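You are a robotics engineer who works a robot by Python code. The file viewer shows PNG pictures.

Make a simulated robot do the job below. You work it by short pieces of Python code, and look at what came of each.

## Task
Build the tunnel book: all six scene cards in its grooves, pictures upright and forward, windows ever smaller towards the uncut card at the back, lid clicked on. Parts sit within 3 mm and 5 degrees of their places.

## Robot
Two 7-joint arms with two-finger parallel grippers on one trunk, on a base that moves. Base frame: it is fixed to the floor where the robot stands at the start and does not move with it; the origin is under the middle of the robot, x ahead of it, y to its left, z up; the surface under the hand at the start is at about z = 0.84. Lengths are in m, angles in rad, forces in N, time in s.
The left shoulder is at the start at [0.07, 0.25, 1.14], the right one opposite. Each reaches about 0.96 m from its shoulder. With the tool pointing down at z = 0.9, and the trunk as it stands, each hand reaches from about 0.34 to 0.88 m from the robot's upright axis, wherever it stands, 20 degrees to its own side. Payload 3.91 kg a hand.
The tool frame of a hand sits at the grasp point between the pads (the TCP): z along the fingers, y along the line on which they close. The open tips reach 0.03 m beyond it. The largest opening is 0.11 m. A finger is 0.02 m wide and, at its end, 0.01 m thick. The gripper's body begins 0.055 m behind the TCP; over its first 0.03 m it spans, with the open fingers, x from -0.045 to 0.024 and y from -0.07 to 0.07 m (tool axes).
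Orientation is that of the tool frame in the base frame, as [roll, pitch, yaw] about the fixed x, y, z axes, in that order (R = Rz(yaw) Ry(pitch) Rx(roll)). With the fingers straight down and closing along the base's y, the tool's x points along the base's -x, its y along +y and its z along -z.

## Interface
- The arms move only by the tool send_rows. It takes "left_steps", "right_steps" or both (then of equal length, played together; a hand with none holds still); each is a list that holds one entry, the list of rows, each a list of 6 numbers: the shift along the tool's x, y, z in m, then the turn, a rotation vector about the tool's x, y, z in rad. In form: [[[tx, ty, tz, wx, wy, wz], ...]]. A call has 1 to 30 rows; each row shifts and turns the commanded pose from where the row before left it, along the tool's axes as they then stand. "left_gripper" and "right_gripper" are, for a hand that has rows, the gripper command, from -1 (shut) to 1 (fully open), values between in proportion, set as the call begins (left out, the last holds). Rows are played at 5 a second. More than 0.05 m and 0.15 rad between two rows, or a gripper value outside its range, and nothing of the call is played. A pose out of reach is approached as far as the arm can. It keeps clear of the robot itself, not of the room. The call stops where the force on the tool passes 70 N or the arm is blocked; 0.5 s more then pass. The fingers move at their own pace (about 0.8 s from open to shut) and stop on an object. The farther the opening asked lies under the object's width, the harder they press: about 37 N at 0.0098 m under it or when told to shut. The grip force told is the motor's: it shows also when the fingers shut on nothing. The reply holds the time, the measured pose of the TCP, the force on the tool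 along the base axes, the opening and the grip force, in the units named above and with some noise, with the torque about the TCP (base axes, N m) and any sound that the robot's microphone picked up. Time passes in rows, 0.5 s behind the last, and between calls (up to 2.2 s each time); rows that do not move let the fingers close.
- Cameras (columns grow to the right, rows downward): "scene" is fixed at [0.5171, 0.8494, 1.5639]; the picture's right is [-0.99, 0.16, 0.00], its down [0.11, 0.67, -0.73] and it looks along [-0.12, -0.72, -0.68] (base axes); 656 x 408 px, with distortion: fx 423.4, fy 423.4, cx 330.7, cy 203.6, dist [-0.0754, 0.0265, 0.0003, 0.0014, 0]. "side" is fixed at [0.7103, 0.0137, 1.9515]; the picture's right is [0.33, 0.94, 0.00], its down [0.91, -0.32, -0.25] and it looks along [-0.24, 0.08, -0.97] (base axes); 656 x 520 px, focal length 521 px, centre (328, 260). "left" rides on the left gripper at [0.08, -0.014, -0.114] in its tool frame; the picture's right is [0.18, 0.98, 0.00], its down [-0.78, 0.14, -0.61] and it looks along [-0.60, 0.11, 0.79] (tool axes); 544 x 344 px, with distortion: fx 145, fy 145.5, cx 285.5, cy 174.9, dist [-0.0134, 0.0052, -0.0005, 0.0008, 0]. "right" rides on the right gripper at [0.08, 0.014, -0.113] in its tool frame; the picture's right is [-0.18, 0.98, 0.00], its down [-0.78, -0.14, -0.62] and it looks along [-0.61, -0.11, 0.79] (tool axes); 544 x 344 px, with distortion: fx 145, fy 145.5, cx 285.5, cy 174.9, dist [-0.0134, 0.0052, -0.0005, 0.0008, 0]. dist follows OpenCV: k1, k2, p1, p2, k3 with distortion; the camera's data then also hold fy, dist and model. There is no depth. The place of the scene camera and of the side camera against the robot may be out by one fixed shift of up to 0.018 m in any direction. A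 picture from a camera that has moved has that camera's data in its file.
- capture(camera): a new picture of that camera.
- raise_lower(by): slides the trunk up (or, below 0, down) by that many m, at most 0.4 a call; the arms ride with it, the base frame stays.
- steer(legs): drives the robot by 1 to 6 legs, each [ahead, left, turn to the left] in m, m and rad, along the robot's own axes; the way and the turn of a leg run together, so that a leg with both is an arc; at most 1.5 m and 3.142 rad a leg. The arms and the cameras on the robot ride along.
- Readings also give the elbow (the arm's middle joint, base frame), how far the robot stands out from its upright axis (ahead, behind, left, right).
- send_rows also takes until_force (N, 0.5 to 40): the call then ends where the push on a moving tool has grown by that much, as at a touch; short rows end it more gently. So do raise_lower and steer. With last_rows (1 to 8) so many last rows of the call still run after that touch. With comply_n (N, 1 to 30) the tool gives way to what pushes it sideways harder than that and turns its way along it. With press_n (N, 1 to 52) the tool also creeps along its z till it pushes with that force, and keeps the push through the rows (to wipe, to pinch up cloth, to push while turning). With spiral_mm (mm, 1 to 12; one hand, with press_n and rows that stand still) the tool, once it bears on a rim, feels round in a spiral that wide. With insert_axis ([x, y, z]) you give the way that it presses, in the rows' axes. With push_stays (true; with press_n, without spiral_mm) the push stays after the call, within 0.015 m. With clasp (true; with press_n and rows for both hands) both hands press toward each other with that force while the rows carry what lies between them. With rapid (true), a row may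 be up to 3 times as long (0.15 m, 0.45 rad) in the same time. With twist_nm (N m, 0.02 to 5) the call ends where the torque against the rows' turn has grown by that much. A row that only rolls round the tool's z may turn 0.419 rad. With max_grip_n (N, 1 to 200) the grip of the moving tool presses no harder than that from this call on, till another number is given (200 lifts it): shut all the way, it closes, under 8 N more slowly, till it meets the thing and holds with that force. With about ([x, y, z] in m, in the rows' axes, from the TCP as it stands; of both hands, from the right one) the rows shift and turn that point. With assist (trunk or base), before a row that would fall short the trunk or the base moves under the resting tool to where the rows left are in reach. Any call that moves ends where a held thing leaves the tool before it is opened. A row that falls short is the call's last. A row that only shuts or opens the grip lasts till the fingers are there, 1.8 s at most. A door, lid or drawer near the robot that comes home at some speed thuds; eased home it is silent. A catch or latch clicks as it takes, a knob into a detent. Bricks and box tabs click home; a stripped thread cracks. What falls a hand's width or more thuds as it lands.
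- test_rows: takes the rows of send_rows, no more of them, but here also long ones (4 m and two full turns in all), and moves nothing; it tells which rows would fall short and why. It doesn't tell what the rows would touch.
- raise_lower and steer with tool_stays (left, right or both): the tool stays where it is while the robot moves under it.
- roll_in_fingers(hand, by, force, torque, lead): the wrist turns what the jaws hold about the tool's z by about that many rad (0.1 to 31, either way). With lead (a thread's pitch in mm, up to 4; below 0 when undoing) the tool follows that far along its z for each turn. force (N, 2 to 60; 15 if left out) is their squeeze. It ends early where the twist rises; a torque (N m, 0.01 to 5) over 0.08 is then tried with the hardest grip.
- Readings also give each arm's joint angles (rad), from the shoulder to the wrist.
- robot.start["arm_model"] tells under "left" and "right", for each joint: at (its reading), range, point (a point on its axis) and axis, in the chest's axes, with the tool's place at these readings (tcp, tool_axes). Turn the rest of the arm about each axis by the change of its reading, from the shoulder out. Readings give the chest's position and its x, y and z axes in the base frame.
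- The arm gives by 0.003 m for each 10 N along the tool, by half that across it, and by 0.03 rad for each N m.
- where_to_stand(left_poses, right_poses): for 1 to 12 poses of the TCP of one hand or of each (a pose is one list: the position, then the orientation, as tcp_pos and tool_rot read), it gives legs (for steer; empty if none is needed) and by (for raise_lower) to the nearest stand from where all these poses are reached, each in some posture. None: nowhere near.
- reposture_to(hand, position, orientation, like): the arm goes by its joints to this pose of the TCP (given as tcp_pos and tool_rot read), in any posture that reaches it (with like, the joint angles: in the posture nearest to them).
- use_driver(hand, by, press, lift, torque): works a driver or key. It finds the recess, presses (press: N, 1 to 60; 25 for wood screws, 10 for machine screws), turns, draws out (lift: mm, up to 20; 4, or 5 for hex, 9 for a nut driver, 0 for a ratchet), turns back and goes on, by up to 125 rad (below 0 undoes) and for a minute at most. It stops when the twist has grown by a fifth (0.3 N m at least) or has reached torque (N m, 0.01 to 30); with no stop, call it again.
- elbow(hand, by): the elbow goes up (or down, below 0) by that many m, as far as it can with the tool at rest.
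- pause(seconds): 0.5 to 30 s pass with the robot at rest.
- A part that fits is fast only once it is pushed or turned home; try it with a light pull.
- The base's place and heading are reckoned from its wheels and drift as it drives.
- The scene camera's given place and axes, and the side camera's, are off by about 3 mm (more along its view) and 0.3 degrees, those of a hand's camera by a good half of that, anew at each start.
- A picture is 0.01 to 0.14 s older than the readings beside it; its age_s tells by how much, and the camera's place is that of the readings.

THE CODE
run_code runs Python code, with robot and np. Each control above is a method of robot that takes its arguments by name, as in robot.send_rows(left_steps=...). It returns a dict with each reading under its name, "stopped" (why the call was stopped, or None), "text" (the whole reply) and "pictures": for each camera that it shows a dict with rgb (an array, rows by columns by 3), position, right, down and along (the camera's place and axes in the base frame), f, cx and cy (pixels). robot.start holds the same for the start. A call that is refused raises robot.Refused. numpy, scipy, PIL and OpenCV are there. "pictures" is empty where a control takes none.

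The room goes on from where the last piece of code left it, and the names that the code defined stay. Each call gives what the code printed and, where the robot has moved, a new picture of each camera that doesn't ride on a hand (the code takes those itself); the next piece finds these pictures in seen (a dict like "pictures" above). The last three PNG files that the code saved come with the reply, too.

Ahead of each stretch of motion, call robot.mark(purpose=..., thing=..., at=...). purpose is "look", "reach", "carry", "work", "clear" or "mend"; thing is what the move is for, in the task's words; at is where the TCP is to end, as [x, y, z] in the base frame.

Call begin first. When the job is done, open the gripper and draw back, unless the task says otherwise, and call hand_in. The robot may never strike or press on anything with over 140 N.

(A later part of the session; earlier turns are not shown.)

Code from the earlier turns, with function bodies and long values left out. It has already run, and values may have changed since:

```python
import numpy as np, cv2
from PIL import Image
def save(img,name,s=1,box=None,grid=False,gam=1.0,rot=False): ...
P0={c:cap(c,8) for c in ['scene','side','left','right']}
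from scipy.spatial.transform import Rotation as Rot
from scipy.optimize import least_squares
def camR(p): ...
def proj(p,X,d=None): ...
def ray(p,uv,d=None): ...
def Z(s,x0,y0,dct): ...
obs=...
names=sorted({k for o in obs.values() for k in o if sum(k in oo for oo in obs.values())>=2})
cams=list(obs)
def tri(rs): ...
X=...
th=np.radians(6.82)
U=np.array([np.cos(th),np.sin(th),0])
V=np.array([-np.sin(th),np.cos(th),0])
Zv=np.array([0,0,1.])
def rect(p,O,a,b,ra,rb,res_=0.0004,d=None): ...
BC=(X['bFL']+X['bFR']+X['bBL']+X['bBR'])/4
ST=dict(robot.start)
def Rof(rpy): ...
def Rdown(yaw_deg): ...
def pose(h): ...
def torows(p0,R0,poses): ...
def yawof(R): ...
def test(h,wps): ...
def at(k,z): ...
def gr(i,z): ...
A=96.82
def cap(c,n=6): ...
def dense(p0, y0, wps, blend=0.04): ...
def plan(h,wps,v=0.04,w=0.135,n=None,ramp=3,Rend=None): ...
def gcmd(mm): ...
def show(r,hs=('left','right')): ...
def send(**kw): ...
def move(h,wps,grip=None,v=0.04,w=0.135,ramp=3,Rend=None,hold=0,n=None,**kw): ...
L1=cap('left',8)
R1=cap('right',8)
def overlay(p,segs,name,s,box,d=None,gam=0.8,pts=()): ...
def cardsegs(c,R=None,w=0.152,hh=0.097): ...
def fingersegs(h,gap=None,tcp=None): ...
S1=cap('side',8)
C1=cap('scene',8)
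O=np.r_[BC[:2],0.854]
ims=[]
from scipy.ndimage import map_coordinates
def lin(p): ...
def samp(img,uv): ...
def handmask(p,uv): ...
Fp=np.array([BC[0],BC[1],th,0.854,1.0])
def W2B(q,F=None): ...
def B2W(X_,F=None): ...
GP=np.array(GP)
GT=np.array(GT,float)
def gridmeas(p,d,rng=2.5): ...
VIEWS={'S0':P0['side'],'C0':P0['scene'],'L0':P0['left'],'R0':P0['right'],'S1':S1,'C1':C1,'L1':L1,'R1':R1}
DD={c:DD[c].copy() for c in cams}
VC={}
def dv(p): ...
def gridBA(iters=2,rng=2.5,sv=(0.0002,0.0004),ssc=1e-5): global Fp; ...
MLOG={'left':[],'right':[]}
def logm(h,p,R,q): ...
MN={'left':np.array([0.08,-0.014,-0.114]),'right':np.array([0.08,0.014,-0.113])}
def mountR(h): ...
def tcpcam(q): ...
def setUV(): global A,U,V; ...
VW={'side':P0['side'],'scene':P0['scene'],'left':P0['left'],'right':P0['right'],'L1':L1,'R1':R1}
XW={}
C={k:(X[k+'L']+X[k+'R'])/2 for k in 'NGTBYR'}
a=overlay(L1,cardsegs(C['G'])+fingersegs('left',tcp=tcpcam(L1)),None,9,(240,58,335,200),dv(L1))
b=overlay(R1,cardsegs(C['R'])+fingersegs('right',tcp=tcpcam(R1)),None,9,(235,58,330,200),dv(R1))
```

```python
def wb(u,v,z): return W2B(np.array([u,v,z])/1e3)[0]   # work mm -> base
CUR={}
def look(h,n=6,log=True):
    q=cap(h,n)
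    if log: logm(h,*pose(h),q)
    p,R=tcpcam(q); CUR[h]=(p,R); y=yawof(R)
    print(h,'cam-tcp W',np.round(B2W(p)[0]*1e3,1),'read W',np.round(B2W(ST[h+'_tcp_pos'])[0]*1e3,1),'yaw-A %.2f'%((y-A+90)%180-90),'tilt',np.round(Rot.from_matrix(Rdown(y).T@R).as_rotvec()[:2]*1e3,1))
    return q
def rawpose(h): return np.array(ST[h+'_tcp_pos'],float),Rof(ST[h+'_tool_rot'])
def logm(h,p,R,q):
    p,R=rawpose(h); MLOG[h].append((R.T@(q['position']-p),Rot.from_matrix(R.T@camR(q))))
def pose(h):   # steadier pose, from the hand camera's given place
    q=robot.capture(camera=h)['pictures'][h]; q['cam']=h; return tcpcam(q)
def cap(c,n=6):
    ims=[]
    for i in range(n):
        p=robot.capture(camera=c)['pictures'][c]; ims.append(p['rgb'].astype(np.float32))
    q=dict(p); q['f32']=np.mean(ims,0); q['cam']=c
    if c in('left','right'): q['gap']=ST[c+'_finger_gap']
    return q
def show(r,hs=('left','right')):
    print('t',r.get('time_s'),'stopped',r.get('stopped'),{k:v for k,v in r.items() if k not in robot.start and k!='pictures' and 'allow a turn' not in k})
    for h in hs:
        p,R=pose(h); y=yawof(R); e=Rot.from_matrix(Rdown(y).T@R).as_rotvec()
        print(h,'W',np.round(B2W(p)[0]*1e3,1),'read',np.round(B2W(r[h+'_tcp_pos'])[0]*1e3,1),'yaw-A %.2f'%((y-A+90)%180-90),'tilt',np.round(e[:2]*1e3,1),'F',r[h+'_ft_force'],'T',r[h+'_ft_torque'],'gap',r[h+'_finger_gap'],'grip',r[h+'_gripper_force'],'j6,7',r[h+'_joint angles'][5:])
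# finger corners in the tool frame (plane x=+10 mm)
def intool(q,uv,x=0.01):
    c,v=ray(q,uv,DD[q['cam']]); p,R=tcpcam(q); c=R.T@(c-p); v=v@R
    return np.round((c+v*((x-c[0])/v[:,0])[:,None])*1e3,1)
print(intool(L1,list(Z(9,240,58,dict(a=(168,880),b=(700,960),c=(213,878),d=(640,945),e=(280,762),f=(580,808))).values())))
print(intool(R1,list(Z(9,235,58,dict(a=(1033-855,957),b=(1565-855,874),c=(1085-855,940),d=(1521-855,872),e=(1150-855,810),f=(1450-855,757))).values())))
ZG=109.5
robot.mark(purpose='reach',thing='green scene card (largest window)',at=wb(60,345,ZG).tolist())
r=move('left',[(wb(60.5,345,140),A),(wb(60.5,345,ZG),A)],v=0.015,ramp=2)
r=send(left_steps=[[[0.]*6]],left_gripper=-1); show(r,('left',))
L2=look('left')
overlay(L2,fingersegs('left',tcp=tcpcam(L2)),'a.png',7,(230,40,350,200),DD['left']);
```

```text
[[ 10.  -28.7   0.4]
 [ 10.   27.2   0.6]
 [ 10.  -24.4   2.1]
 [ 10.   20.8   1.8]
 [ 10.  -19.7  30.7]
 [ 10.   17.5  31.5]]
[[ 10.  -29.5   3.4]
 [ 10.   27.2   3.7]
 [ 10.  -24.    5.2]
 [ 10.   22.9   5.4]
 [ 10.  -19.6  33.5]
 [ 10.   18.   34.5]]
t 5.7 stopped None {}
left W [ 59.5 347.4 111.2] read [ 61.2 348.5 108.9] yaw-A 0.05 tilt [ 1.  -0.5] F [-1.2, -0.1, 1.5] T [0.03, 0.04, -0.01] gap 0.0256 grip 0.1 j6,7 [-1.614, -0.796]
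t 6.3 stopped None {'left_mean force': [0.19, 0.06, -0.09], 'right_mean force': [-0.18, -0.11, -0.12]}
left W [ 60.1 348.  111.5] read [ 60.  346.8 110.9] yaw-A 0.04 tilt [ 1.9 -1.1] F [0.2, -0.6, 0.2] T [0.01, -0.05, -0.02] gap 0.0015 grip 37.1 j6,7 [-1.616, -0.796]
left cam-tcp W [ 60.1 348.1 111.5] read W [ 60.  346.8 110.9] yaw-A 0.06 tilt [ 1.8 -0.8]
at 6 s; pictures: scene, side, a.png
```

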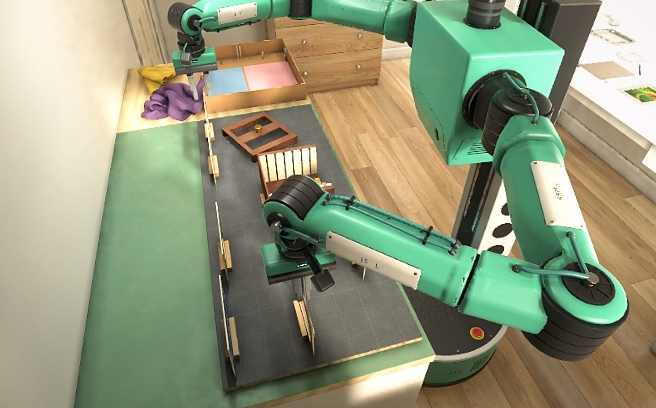

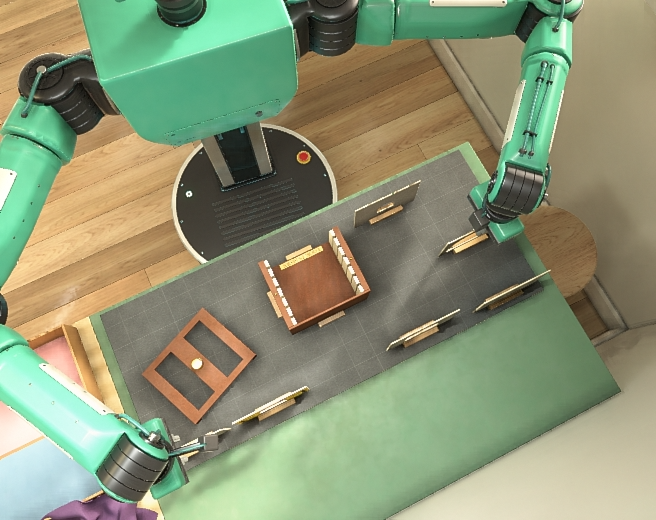

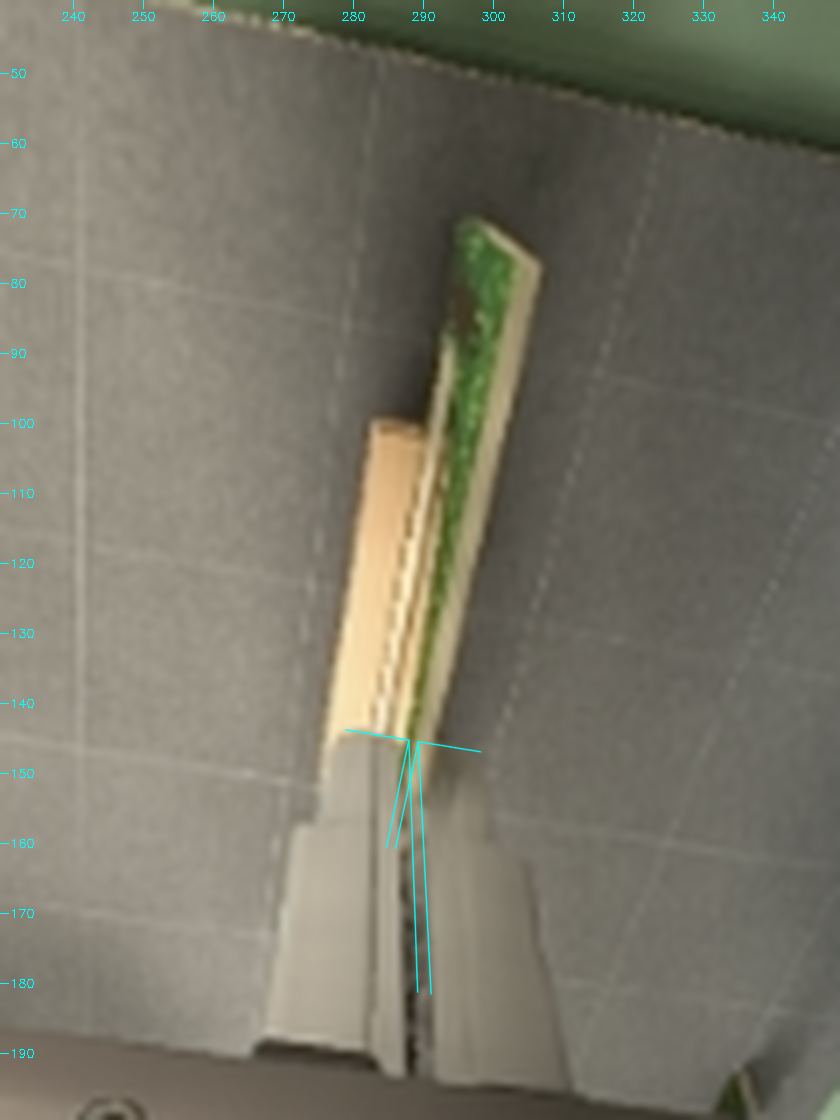

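```python
def locate(q,sv=(0.002,0.003),quiet=False,rng=2.5):
    e=np.zeros(6); d0=DD[q['cam']]
    for it in range(3):
        i,uv,n=gridmeas(q,d0+e,rng); Xb=W2B(GP[i])
        def rs(x):
            a=((proj(q,Xb,d0+x)-uv)*n).sum(1)/0.15
            return np.r_[np.sign(a)*np.sqrt(4*np.log1p(a*a/4)),x/np.array([sv[0]]*3+[sv[1]]*3)]
        s=least_squares(rs,e,x_scale=1e-3); e=s.x
    sd=np.sqrt(np.diag(np.linalg.inv(s.jac.T@s.jac))); a=((proj(q,Xb,d0+e)-uv)*n).sum(1)
    if not quiet: print('locate',q['cam'],len(i),'mad %.2f'%(1.48*np.median(np.abs(a))),'dW',np.round(np.array([U,V,Zv])@camR(q)@e[:3]*1e3,2),'rotW',np.round(np.array([U,V,Zv])@camR(q)@e[3:]*1e3,1),'sd',np.round(sd*1e3,2))
    return e
for q in (P0['left'],L1,L2,P0['right'],R1): locate(q)
R1b=look('right'); locate(R1b)
print(R1['position'],R1b['position'],L2['position'])
for h in MLOG: print(h,np.array([m[0] for m in MLOG[h]]))
print(r['text'])
```

```text
locate left 132 mad 0.18 dW [ 0.3  -0.45 -0.15] rotW [ 0.5  1.2 -0.3] sd [0.29 0.45 0.31 1.09 0.49 0.39]
locate left 76 mad 0.11 dW [ 0.57  0.68 -0.01] rotW [-3.   1.4  0.2] sd [0.42 0.41 0.19 1.46 1.23 0.69]
locate left 73 mad 0.13 dW [ 0.72 -1.65 -0.76] rotW [-0.8  2.3  0.7] sd [0.28 0.29 0.13 1.2  0.95 0.53]
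locate right 116 mad 0.13 dW [ 1.23 -0.18 -0.3 ] rotW [1.1 2.7 0. ] sd [0.24 0.43 0.31 1.29 0.36 0.3 ]
locate right 51 mad 0.07 dW [-0.78  0.86  1.48] rotW [-1.5 -3.2  1.1] sd [0.29 0.43 0.39 0.98 1.13 0.86]
right cam-tcp W [ 187.3 -357.   153.3] read W [ 186.  -354.4  153.4] yaw-A -0.08 tilt [ 0.1 -3.9]
locate right 51 mad 0.07 dW [-0.83  0.78  1.51] rotW [-1.3 -3.2  1.2] sd [0.29 0.43 0.4  0.98 1.14 0.86]
[ 0.7168 -0.1797  1.1184] [ 0.717  -0.1795  1.1183] [0.4784 0.5015 1.0778]
left [[ 0.0795 -0.0144 -0.1152]
 [ 0.0788 -0.0145 -0.1124]
 [ 0.0814 -0.0138 -0.1146]]
right [[ 0.0783  0.0133 -0.1142]
 [ 0.0774  0.0152 -0.113 ]
 [ 0.0774  0.0153 -0.1129]]
time_s: 6.3
left_tcp_pos: [0.5018, 0.4224, 0.9632]
left_tool_rot: [-3.14, 0.0, 1.693]
left_ft_force: [0.2, -0.6, 0.2]
left_mean force: [0.19, 0.06, -0.09]
left_ft_torque: [0.01, -0.05, -0.02]
left_finger_gap: 0.0015
left_gripper_force: 37.1
left_joint angles: [1.545, 1.309, -1.497, 1.962, 1.581, -1.616, -0.796]
left_elbow: [0.195, 0.6291, 1.1391]
right_tcp_pos: [0.7111, -0.2586, 1.0057]
right_tool_rot: [3.141, 0.004, 1.69]
right_ft_force: [-0.3, 0.7, -0.1]
right_mean force: [-0.18, -0.11, -0.12]
right_ft_torque: [-0.03, 0.01, 0.0]
right_finger_gap: 0.0263
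right_gripper_force: 0.1
right_joint angles: [1.635, 0.63, -1.525, 1.288, -1.548, 1.663, -1.03]
right_elbow: [0.4021, -0.4705, 1.1642]
left joints allow a turn about the tool's z of: [2.094, -3.665]
trunk travel left (down, up): [-0.575, 0.365]
robot x, y, heading: [-0.0028, 0.0001, 0.002]
stands out: [0.77, 0.29, 0.706, 0.543]
chest position: [0.0035, 0.0004, 1.14]
chest axes: [[1.0, 0.0, -0.004], [0.0, 1.0, -0.0007], [0.004, 0.0007, 1.0]]
at 6 s; pictures: none, as the robot has not moved
```

```python
def truetcp(q,e):
    h=q['cam']; R=camR(q); c=q['position']+R@e[:3]; R=R@Rot.from_rotvec(e[3:]).as_matrix()
    Rt=R@mountR(h).T; return c-Rt@MN[h],Rt
VIEWS['L2']=L2
gridBA(2,sv=(0.0011,0.0015))
CMD={}
for h,q in (('left',L2),('right',R1)):
    p,R=truetcp(q,VC[id(q)]); y=yawof(R); print(h,B2W(p)*1e3,y-90-np.degrees(Fp[2]),Rot.from_matrix(Rdown(y).T@R).as_rotvec()*1e3); CMD[h]=(p,R)
setUV()
def pose(h): return CMD[h]
def advance(h,rows):
    p,R=CMD[h]
    for w in rows: p=p+R@np.array(w[:3]); R=R@Rot.from_rotvec(w[3:]).as_matrix()
    CMD[h]=(p,R)
def send(**kw):
    r=robot.send_rows(**kw); ST.update({k:v for k,v in r.items() if k!='pictures'})
    for h in('left','right'):
        if h+'_steps' in kw: advance(h,kw[h+'_steps'][0])
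    return r
def fmt(p,R):
    y=yawof(R); return '%s yaw %.2f tilt %s'%(np.round(B2W(p)[0]*1e3,1),(y-A+90)%180-90,np.round(Rot.from_matrix(Rdown(y).T@R).as_rotvec()[:2]*1e3,1))
def show(r,hs=('left','right')):
    print('t',r.get('time_s'),'stopped',r.get('stopped'),{k:v for k,v in r.items() if k not in robot.start and k!='pictures' and 'allow a turn' not in k})
    for h in hs: print(' ',h,'cmd',fmt(*CMD[h]),'| read',fmt(*rawpose(h)),'F',r[h+'_ft_force'],'T',r[h+'_ft_torque'],'gap',r[h+'_finger_gap'],'grip',r[h+'_gripper_force'],'j6,7',r[h+'_joint angles'][5:])
def look(h,name,n=8):
    q=cap(h,n); logm(h,None,None,q); e=locate(q,sv=(0.0012,0.0016),rng=3); VC[id(q)]=e; VIEWS[name]=q; q['cmd']=CMD[h]; q['read']=rawpose(h)
    print(' ',h,'located',fmt(*truetcp(q,e)),'| given',fmt(*tcpcam(q))); return q
GU=[-55.7+22*i for i in range(6)]
p=B2W(CMD['left'][0])[0]*1e3
robot.mark(purpose='carry',thing='green scene card to the front groove',at=wb(GU[0],p[1]-345,119).tolist())
r=move('left',[(wb(p[0],p[1],p[2]+25),A,0.001),(wb(p[0],p[1],232),A,0.07),(wb(GU[0],p[1]-345,232),A,0.02),(wb(GU[0],p[1]-345,209),A)],ramp=4)
L3=look('left','L3')
save(L3['f32'],'a.png',6,(190,10,420,200),True,0.8)
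```

```text
S0 177 mad 0.09 [0.]
C0 139 mad 0.12 [0.]
L0 132 mad 0.17 [-1.12 -0.29 -0.05  0.59  0.19  1.23]
R0 116 mad 0.12 [ 0.05 -0.05  0.73  0.89 -0.5  -0.16]
S1 245 mad 0.10 [0.]
C1 126 mad 0.12 [0.]
L1 76 mad 0.12 [ 0.18 -0.45 -0.87 -0.71 -0.5   0.02]
R1 51 mad 0.07 [-0.61 -0.31 -1.18 -0.59  1.01  0.19]
L2 73 mad 0.13 [-0.07  0.47  0.97 -0.05 -0.66 -0.75]
side [ 6.34  0.62 -3.56  0.88  0.88 -0.86] [1.1  1.35 0.98 1.02 0.77 1.35]
scene [ -0.53   6.94 -10.37  -0.25  -2.     0.05] [1.32 0.97 0.89 0.47 1.17 1.04]
left [-1.2  -0.31  0.06 -0.67 -3.86  2.03] [0.77 0.82 0.87 1.21 1.27 1.37]
right [-0.67 -0.43 -0.54  1.23  2.04  0.14] [0.77 0.86 0.89 1.36 1.39 1.44]
F [0.4843 0.0711 0.1195 0.8523 1.    ] 6.8492081748882025 [0.6995 0.6833 1.3878 0.9852 0.01  ] cost 294.47045117756323
left [[ 59.3825 346.9725 111.0478]] 0.11507078783579239 [ 2.7411 -0.975   0.0013]
right [[ 186.5622 -356.195   154.1732]] -0.017087863921259938 [-1.1548 -4.6111 -0.0027]
t 10.4 stopped None {}
  left cmd [-55.7   2.  209. ] yaw 0.00 tilt [0. 0.] | read [-55.3   3.1 207.4] yaw -0.25 tilt [-0.6  0. ] F [-0.1, 0.2, -0.1] T [0.0, 0.01, -0.02] gap 0.0015 grip 36.8 j6,7 [-1.672, 0.147]
locate left 60 mad 0.12 dW [-0.43 -0.96 -1.13] rotW [1.5 0.  1. ] sd [0.34 0.34 0.21 0.99 0.8  0.63]
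  left located [-54.6   1.  207.9] yaw -0.30 tilt [0.7 1.2] | given [-54.2   1.8 209.2] yaw -0.35 tilt [ 0.7 -0.2]
at 10 s; pictures: scene, side, a.png
```

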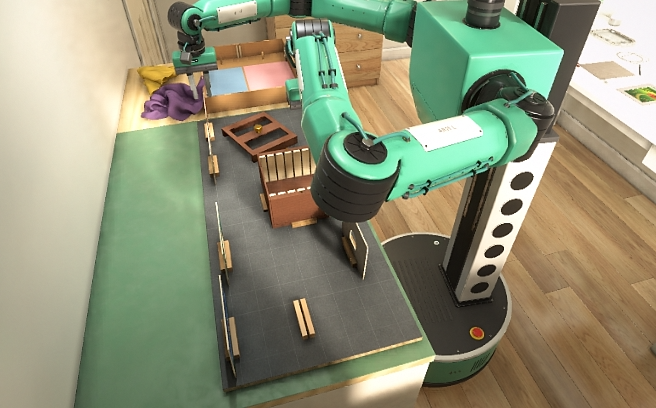

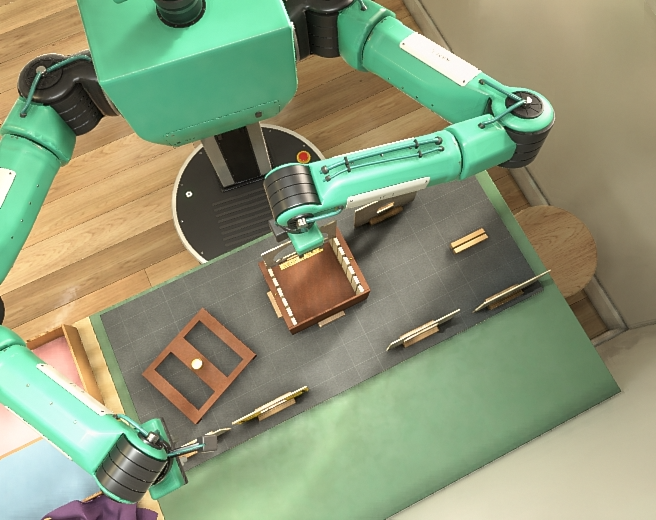

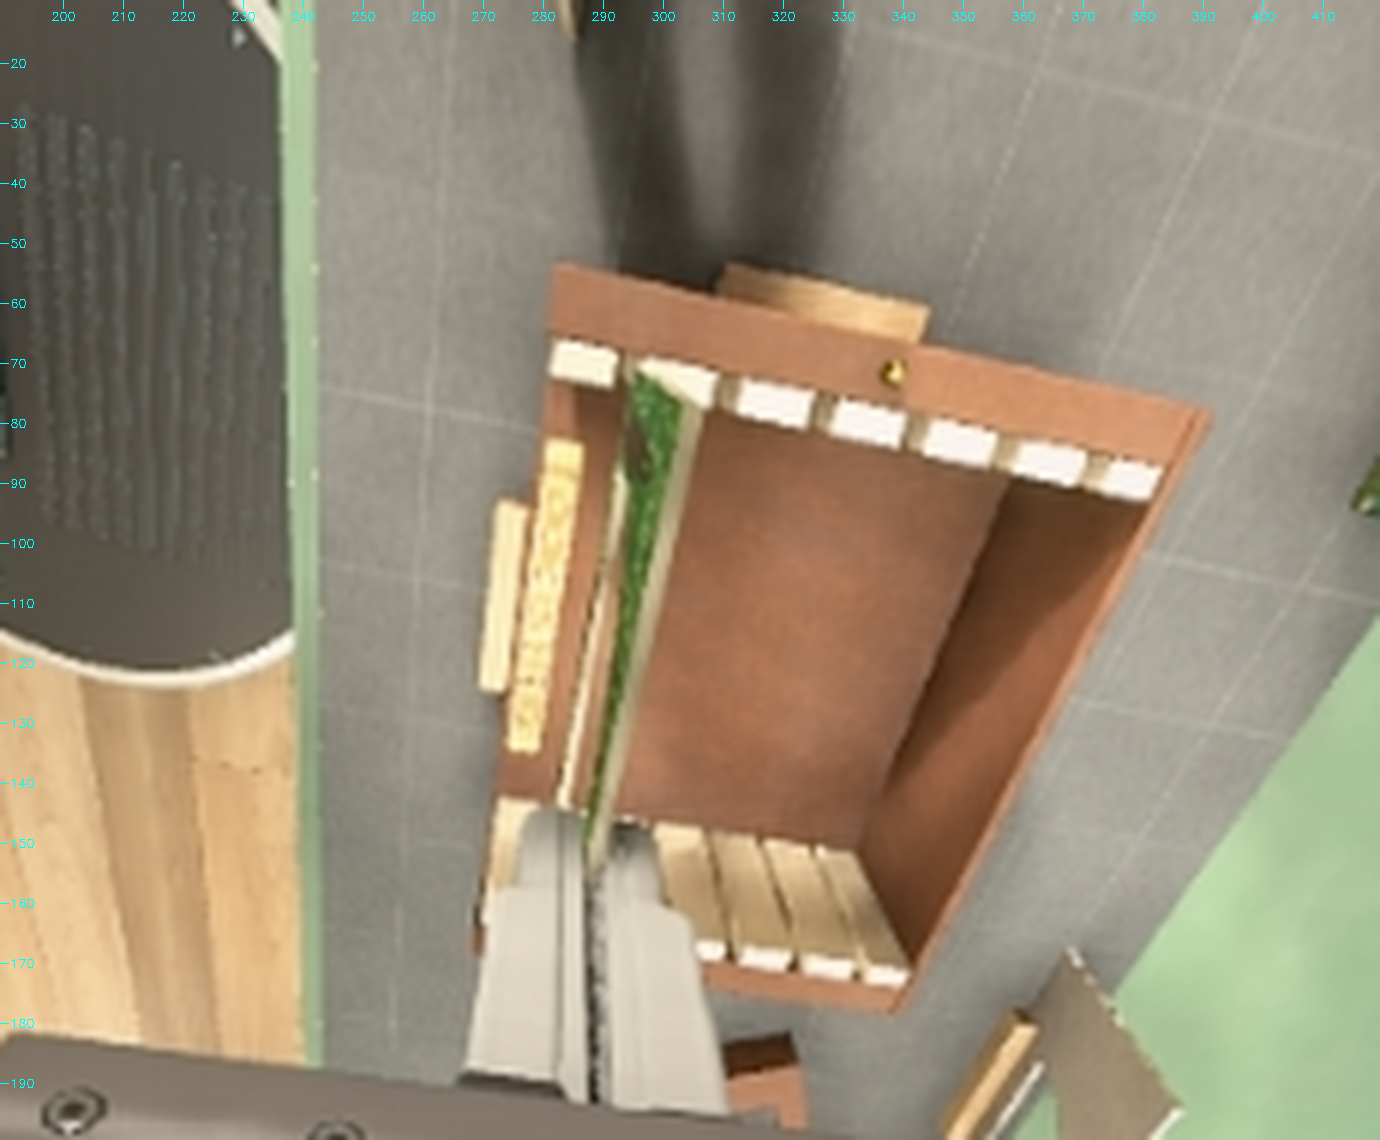

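```python
def rectW(q,z,ru,rv,res_=0.1,step=5,gam=1.0):
    im=rect(q,wb(0,0,z),U,-V,(ru[0]/1e3,ru[1]/1e3),(-rv[1]/1e3,-rv[0]/1e3),res_/1e3,dv(q)).copy()
    if gam!=1: im=(255*(im/255.)**gam).astype(np.uint8)
    for t in range(int(np.ceil(ru[0]/step))*step,int(ru[1]),step):
        x=int((t-ru[0])/res_); cv2.line(im,(x,0),(x,10),(0,255,255),1); cv2.putText(im,str(t),(x-10,22),0,0.4,(0,255,255),1)
    for t in range(int(np.ceil(rv[0]/step))*step,int(rv[1]),step):
        y=int((rv[1]-t)/res_); cv2.line(im,(0,y),(10,y),(0,255,255),1); cv2.putText(im,str(t),(12,y+4),0,0.4,(0,255,255),1)
    return im
a=rectW(L3,90,(-80,80),(55,95)); b=rectW(L3,90,(-80,80),(-95,-55))
S2=cap('side',8); VIEWS['S2']=S2
c=rectW(S1,90,(-80,80),(55,95)); d=rectW(S1,90,(-80,80),(-95,-55))
Image.fromarray(np.vstack([a,b,c,d])).save('a.png')
a=overlay(L3,[],None,18,(278,55,322,105),gam=1); b=overlay(L2,[],None,18,(278,55,322,105),gam=0.7)
Image.fromarray(np.hstack([a,b])).save('b.png')
def profile(q,a,b,w,n=400,ch=None):
    # mean brightness along a->b (work mm), averaged over +-w (vector)
    t=np.linspace(0,1,n); pts=np.array(a)[None,None]+t[None,:,None]*(np.array(b)-np.array(a))+np.linspace(-1,1,9)[:,None,None]*np.array(w)
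    uv=proj(q,W2B(pts.reshape(-1,3)/1e3),dv(q)).reshape(9,n,2)
    img=lin(q) if ch is None else q['f32'][...,ch].astype(float)
    return t,map_coordinates(img,[uv[...,1],uv[...,0]],order=3,mode='nearest').mean(0)
def edges(q,a,b,w,ax,thr=6,ch=None,n=800):
    t,pr=profile(q,a,b,w,n,ch); x=a[ax]+t*(b[ax]-a[ax]); g=np.gradient(pr,x); o=[]
    for i in range(1,n-1):
        if abs(g[i])>thr and abs(g[i])>=abs(g[i-1]) and abs(g[i])>abs(g[i+1]): o.append((round(float(x[i]),2),int(g[i])))
    return o
print(edges(L3,(-80,73,90),(80,73,90),(0,1.5,0),0,15,2))
for u in(-65,-23,0,21,43,63): print(u,edges(L3,(u,60,90),(u,95,90),(3,0,0),1,8,2))
for u in(21,43,63): print(u,edges(L3,(u,-95,90),(u,-60,90),(3,0,0),1,5,2))
print(edges(L3,(-20,-73,90),(80,-73,90),(0,1.5,0),0,8,2))
for q in (S1,P0['right']):
  for u in(-65,-45,-23,21,43,63): print(u,edges(q,(u,-95,90),(u,-60,90),(3,0,0),1,8,2),edges(q,(u,60,90),(u,95,90),(3,0,0),1,8,2))
```

```text
[(-72.99, 69), (-59.17, -94), (-56.97, 41), (-52.77, 29), (-48.76, 26), (-36.95, -78), (-31.14, 66), (-14.92, -99), (-12.92, 21), (-9.11, 72), (7.11, -80), (9.31, 16), (12.92, 56), (29.14, -61), (34.94, 42), (51.16, -61), (56.97, 40), (69.59, -84), (71.79, 25)]
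-65 [(67.4, -10), (69.51, 108), (74.54, 15), (76.08, -133), (77.57, 21), (87.12, 10), (88.6, -19)]
-23 [(67.67, -10), (69.42, 141), (76.12, -93), (77.92, 8), (87.29, 8), (93.25, 21), (94.61, -67)]
0 [(69.51, 104), (75.99, -108), (79.93, -22), (81.6, 34), (82.82, -24), (85.06, 8), (88.52, 36), (92.11, 11), (94.52, -44)]
21 [(67.27, -8), (69.16, 111), (76.12, -109), (77.61, 15), (78.75, -8), (87.03, 12), (88.47, -22), (89.92, 14)]
43 [(67.45, -8), (69.29, 143), (71.04, -8), (76.21, -79), (77.96, 8), (87.03, 15), (89.61, 12)]
63 [(69.2, 110), (75.99, -100), (77.52, 10), (87.42, 17), (89.52, 12)]
21 [(-86.46, -5), (-77.48, 41), (-69.77, -37)]
43 [(-77.3, 38), (-70.12, -51)]
63 [(-77.08, 48), (-70.12, -44), (-63.5, -8), (-60.61, -9)]
[(-5.11, -16), (-2.35, 27), (7.16, -92), (9.91, 40), (13.17, 41), (29.31, -76), (32.32, 52), (50.71, -48), (55.34, 29), (69.74, -57), (72.99, 12)]
-65 [(-91.36, -10), (-88.95, 15), (-77.78, 53), (-72.66, 11), (-69.99, -78), (-67.27, 11)] [(61.58, -9), (65.04, 35), (69.68, 15), (76.78, -67), (87.64, 9)]
-45 [(-91.76, -12), (-89.17, 26), (-86.68, -8), (-79.93, -8), (-77.48, 65), (-72.79, 8), (-69.77, -83)] [(61.36, -19), (64.77, 10), (69.2, 41), (76.43, -70), (85.71, 13), (88.25, -30)]
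-23 [(-91.93, -11), (-89.17, 32), (-86.63, -10), (-77.96, 53), (-72.62, 12), (-69.99, -89)] [(61.84, -16), (65.21, 22), (69.07, 35), (76.12, -65), (86.06, 13), (88.74, -43), (91.45, 11)]
21 [(-92.37, 9), (-90.01, -41), (-87.73, 14), (-77.96, 57), (-72.79, 9), (-70.12, -85)] [(60.57, -18), (62.85, 28), (68.8, 33), (76.43, -66), (88.74, -28), (91.58, 8)]
43 [(-90.31, -12), (-77.61, 59), (-72.44, 9), (-69.68, -85)] [(61.1, -26), (63.59, 32), (66.26, -8), (69.02, 45), (76.08, -67), (86.11, 17), (88.6, -42), (91.41, 11)]
63 [(-91.89, -10), (-89.09, 31), (-86.59, -10), (-77.92, 52), (-72.88, 9), (-70.21, -87)] [(60.7, 10), (62.58, -13), (64.69, 32), (66.7, -9), (68.94, 52), (76.56, -63), (85.89, 12), (88.34, -38), (91.01, 10)]
-65 [(-93.07, -19), (-88.3, 32), (-75.07, 35), (-72.66, -14), (-68.32, -47), (-62.89, 52), (-60.96, -9)] [(61.1, 29), (69.94, 21)]
-45 [(-88.74, 49), (-86.59, -8), (-76.73, 62), (-69.64, -98)] [(61.49, -43), (67.23, 31), (76.91, 21)]
-23 [(-88.82, 44), (-76.69, 49), (-69.86, -78)] [(67.01, -41), (68.72, -37), (73.4, 31), (84.01, 21)]
21 [(-88.56, 36), (-86.06, -8), (-76.82, 53), (-69.77, -72)] [(69.86, 28), (76.6, -79), (88.43, 20)]
43 [(-88.87, 30), (-76.51, 65), (-69.42, -95)] [(69.94, 33), (76.91, -81), (88.39, 22)]
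63 [(-92.63, -10), (-88.39, 32), (-76.56, 45), (-69.16, -65)] [(69.94, 34), (76.65, -61), (88.6, 20)]
at 10 s; pictures: a.png, b.png
```

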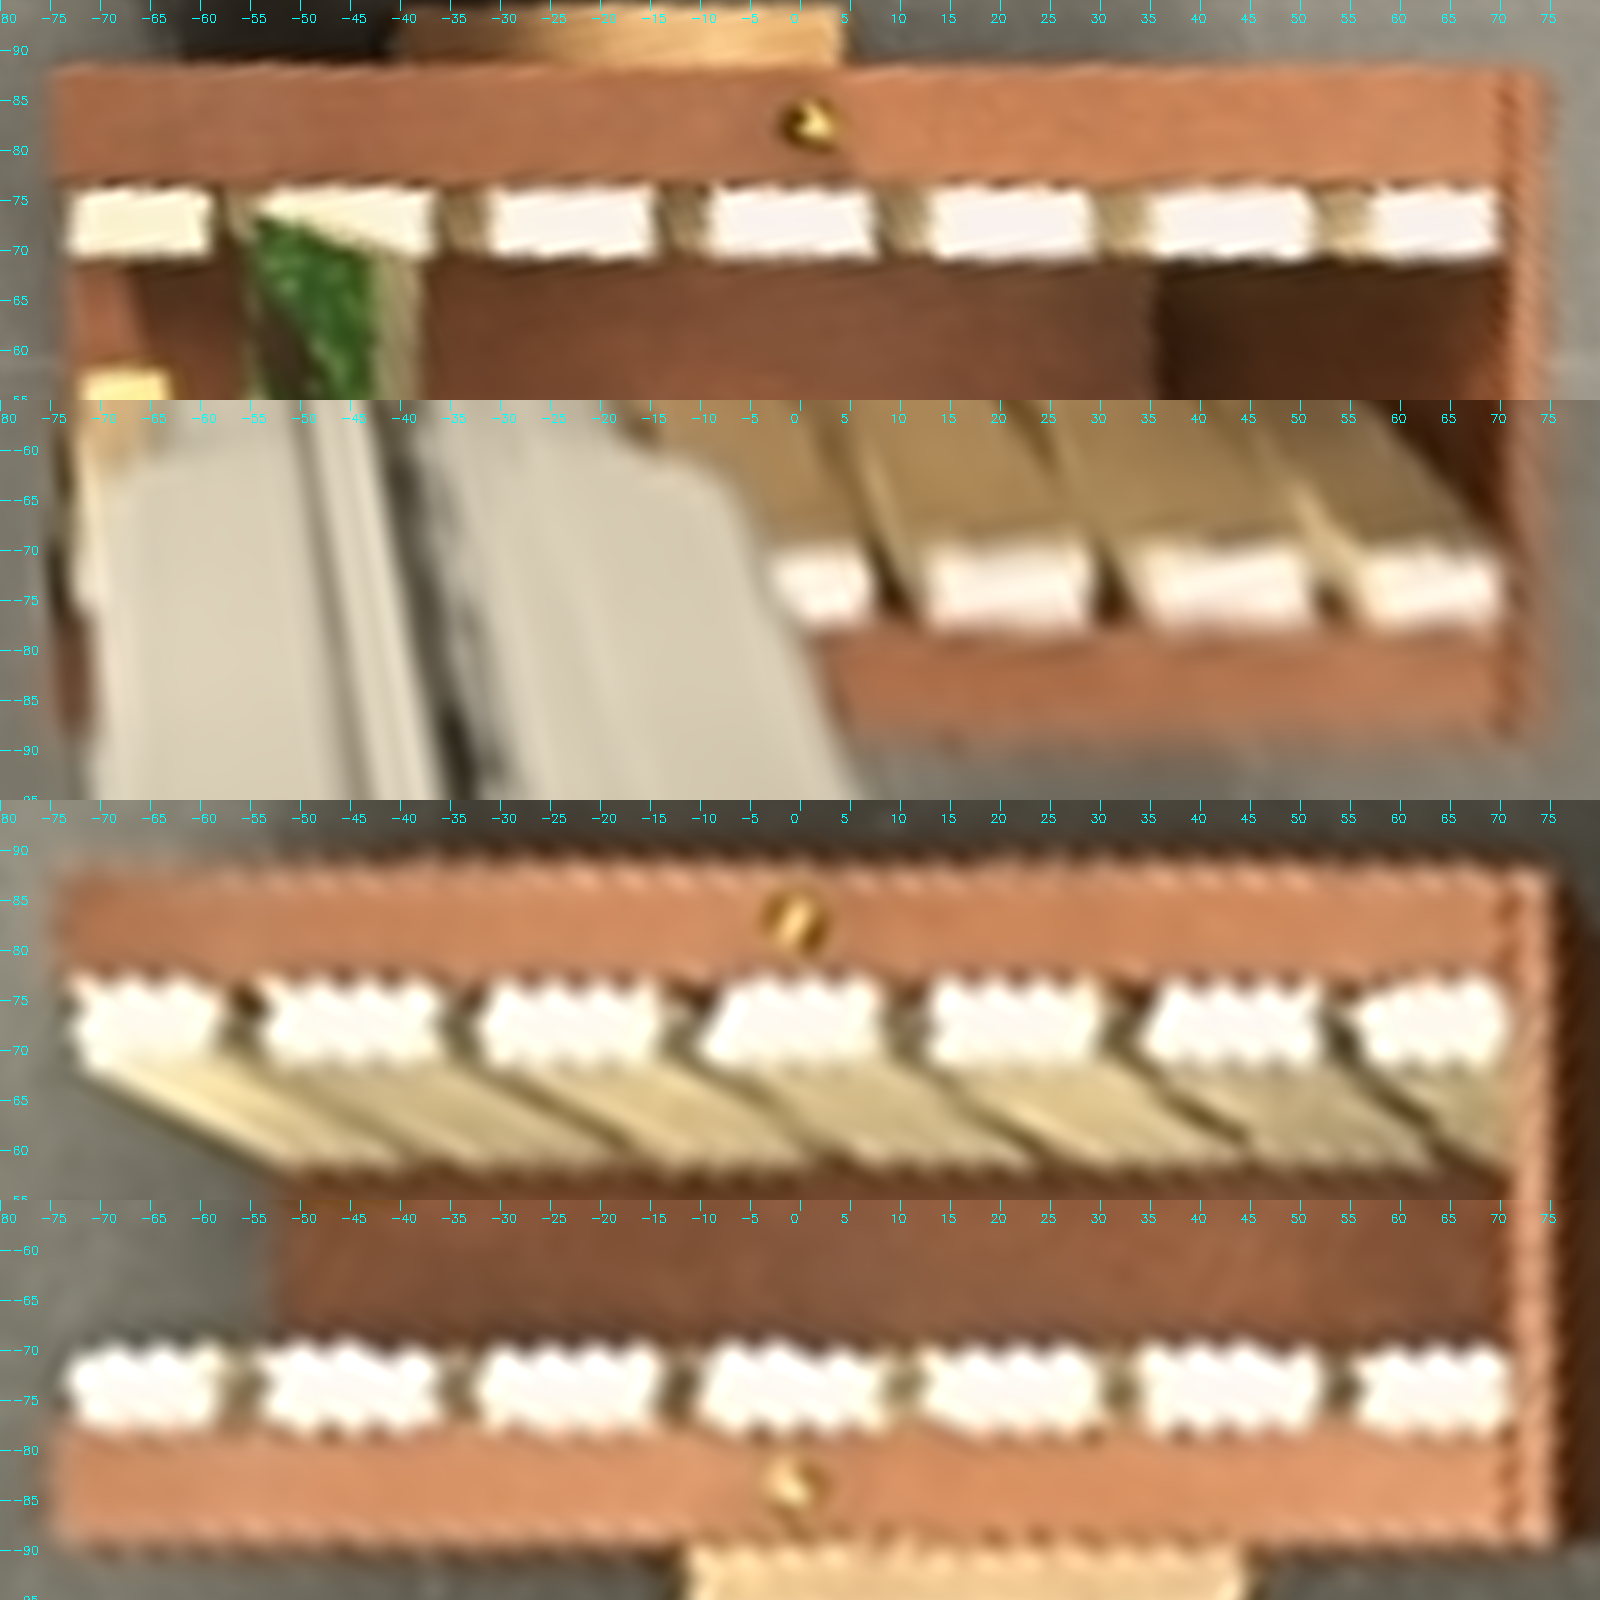

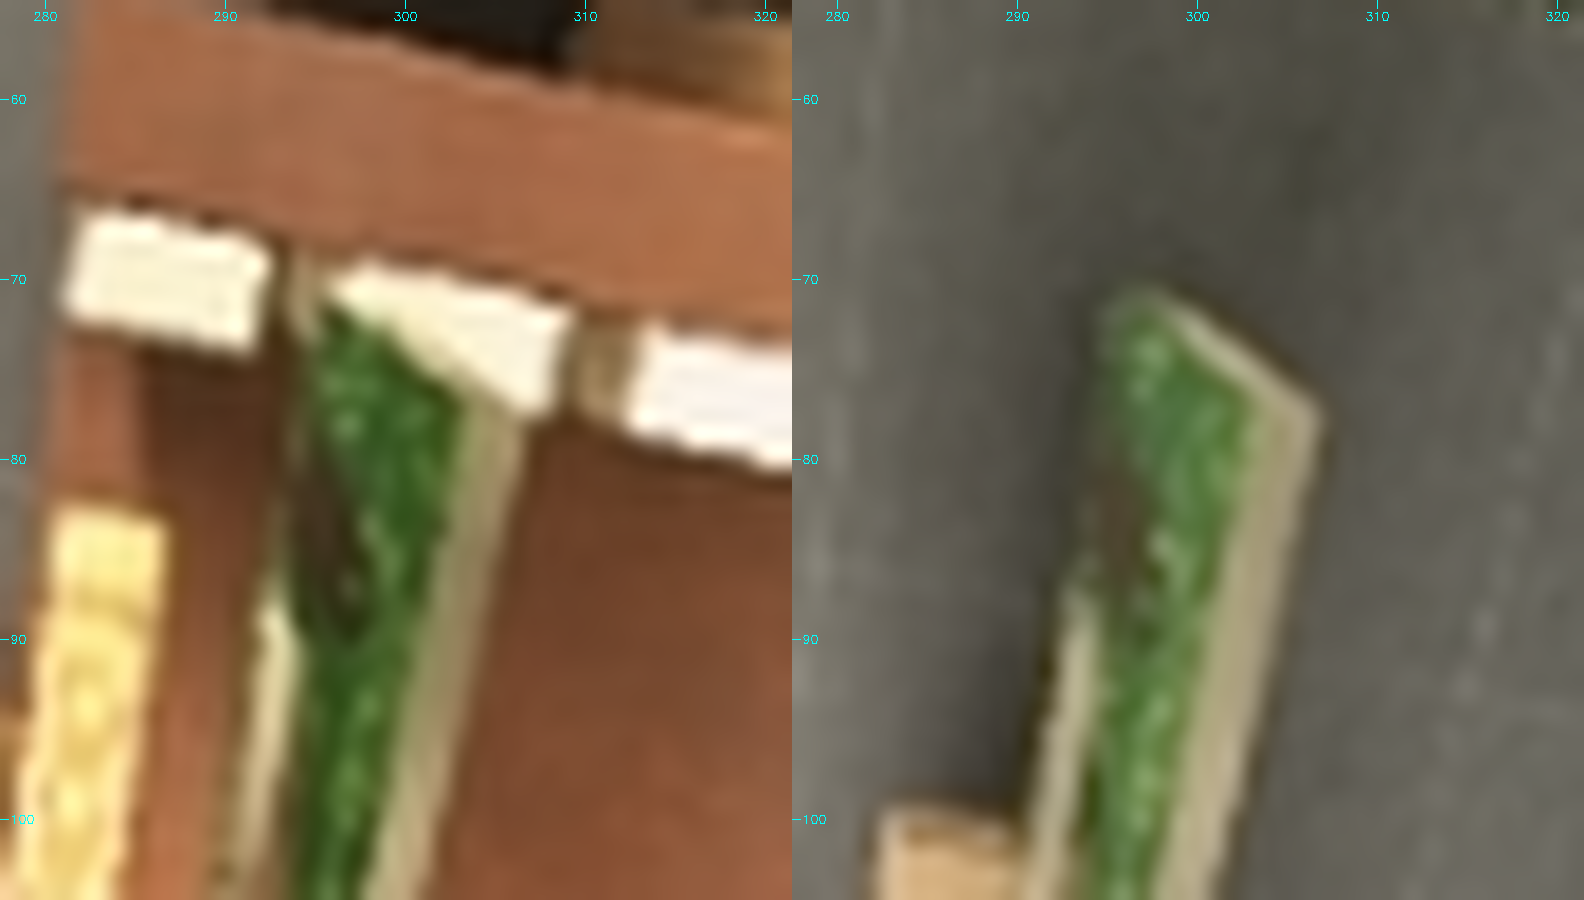

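```python
def camW(q):
    d=dv(q); return B2W(q['position']+camR(q)@d[:3])[0]*1e3
print(camW(L2),camW(L3))
a=rectW(L2,1,(45,85),(400,430),0.05,2,0.7); b=rectW(L2,99.5,(45,85),(400,430),0.05,2,0.7)
dz=camW(L3)[2]-camW(L2)[2]; print(dz)
c=rectW(L3,1+dz,(-70,-30),(55,85),0.05,2,0.7); d=rectW(L3,99.5+dz,(-70,-30),(55,85),0.05,2,0.7)
Image.fromarray(np.vstack([np.hstack([a,b]),np.hstack([c,d])])).save('a.png')
for v in(410,395,380): print('top',v,edges(L2,(52,v,99.5),(68,v,99.5),(0,4,0),0,8,2))
for v in(395,380): print('sill',v,edges(L2,(52,v,22),(68,v,22),(0,4,0),0,5,2))
for v in(412,): print('bot',v,edges(L2,(52,v,1),(68,v,1),(0,4,0),0,2,1))
for z in(10,30,50,70,90): print('near',z,edges(L2,(60.8,414,z),(60.8,428,z),(0,0,4),1,4,1))
for v in(65,50,35): print('top3',v,edges(L3,(-64,v,99.5+dz),(-48,v,99.5+dz),(0,4,0),0,8,2))
for v in(50,35,10,-10,-30): print('sill3',v,edges(L3,(-64,v,22+dz),(-48,v,22+dz),(0,4,0),0,8,2))
# card widths from the top camera
for q,nm in((S1,'S1'),(S2,'S2'),(P0['side'],'S0')):
  for k,(u,v) in dict(T=(186,150),Y=(186,-180),N=(-84,210),B=(196.4,350)).items():
    print(nm,k,edges(q,(u,v-84,99),(u,v-68,99),(.5,0,0),1,14,2),edges(q,(u,v+68,99),(u,v+84,99),(.5,0,0),1,14,2))
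```

```text
[ 44.3172 427.0494 224.7705] [-69.3064  80.9802 321.8146]
97.04404750027587
top 410 [(52.6, 75), (54.04, -59), (56.45, 30), (57.37, -16), (58.51, 54), (61.07, -67), (62.29, 16)]
top 395 [(52.98, 96), (54.08, -114), (55.1, 38), (56.07, -64), (57.25, 12), (58.49, 54), (61.09, -65), (62.41, 16)]
top 380 [(52.98, 60), (54.1, -112), (55.22, 72), (56.57, -88), (58.29, 71), (61.05, -62), (62.49, 13)]
sill 395 [(55.68, -9), (57.87, 61), (60.31, -50), (64.06, 20), (65.62, -15), (67.36, 38)]
sill 380 [(56.75, -22), (58.43, 57), (60.17, -74), (61.75, 18), (63.11, -27), (64.66, 7), (67.24, 33)]
bot 412 [(52.8, -2), (55.66, -4), (57.95, 7), (60.81, 11), (64.42, 11)]
near 10 [(414.61, 22), (415.75, -7), (416.79, 24), (418.07, -30), (420.66, -35)]
near 30 [(414.35, 4), (416.14, -4), (419.31, 36), (420.82, -77), (422.15, 9), (423.78, 7)]
near 50 [(414.3, -7), (415.79, 7), (417.64, -15), (419.33, 66), (420.75, -94), (422.31, 8)]
near 70 [(414.89, 23), (416.45, -21), (419.62, 69), (420.8, -109), (422.22, 8)]
near 90 [(419.66, 16), (420.78, -100), (421.9, 12), (426.9, -6)]
top3 65 [(-62.8, -9), (-61.42, 70), (-59.87, -61), (-57.19, 29), (-56.23, -19), (-54.99, 61), (-52.45, -53)]
top3 50 [(-63.26, 14), (-62.26, -55), (-61.22, 116), (-60.08, -62), (-58.09, -51), (-56.67, 9), (-55.07, 73), (-52.55, -49)]
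top3 35 [(-62.74, -9), (-61.36, 104), (-59.99, -105), (-58.67, 14), (-57.29, -51), (-55.27, 72), (-52.73, -21)]
sill3 50 [(-63.76, -54), (-61.84, 10), (-58.25, -10), (-56.23, 59), (-53.87, -67), (-51.72, -8), (-49.7, 20), (-48.04, -14)]
sill3 35 [(-63.86, -69), (-61.88, 12), (-57.81, -28), (-56.15, 54), (-54.33, -30), (-51.52, -30)]
sill3 10 [(-63.48, -42), (-61.48, 9), (-58.59, -8), (-56.37, 63), (-54.25, -63), (-52.19, 12), (-50.06, -36)]
sill3 -10 [(-58.75, -18), (-56.77, 89), (-54.41, -65), (-51.5, 10), (-49.28, -32)]
sill3 -30 [(-54.87, -21), (-52.85, 18), (-48.42, -40)]
S1 T [(68.66, 19), (72.67, 42), (77.17, 27), (79.26, -32), (81.36, 33)] [(219.44, -22), (221.88, 25), (225.15, -78)]
S1 Y [(-256.81, 64)] [(-111.04, -30), (-109.02, 28), (-107.09, -16), (-104.19, -64)]
S1 N [(133.57, 52), (140.58, -15)] [(286.57, -37)]
S1 B [(267.06, 16), (271.53, 14), (274.11, 27), (276.39, -23), (280.64, -15)] [(419.42, -18), (421.7, 18), (426.19, -37)]
S2 T [(68.64, 14), (73.01, 48), (77.13, 30), (79.22, -33), (81.36, 35)] [(219.44, -22), (221.8, 24), (225.17, -77)]
S2 Y [(-256.57, 56), (-251.02, 14), (-248.86, -14)] [(-111.0, -24), (-109.02, 23), (-104.27, -56)]
S2 N [(133.39, 64), (138.26, 18), (141.06, -19)] []
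S2 B [(266.28, 21), (273.99, 33), (276.37, -22), (280.54, -15)] [(419.42, -20), (421.9, 23), (426.09, -34)]
S0 T [(68.66, 15), (73.01, 54), (77.13, 30), (79.22, -35), (81.36, 34)] [(219.44, -22), (221.88, 25), (225.15, -79)]
S0 Y [(-256.85, 62)] [(-110.94, -25), (-108.96, 23), (-104.27, -68)]
S0 N [(133.47, 58), (138.16, 14), (140.52, -16)] [(278.48, 21), (280.94, -22), (283.23, 16), (286.83, -52)]
S0 B [(267.8, 15), (271.69, 15), (274.01, 28), (276.37, -21), (280.62, -15)] [(419.44, -19), (421.76, 18), (426.11, -34)]
at 10 s; pictures: a.png
```

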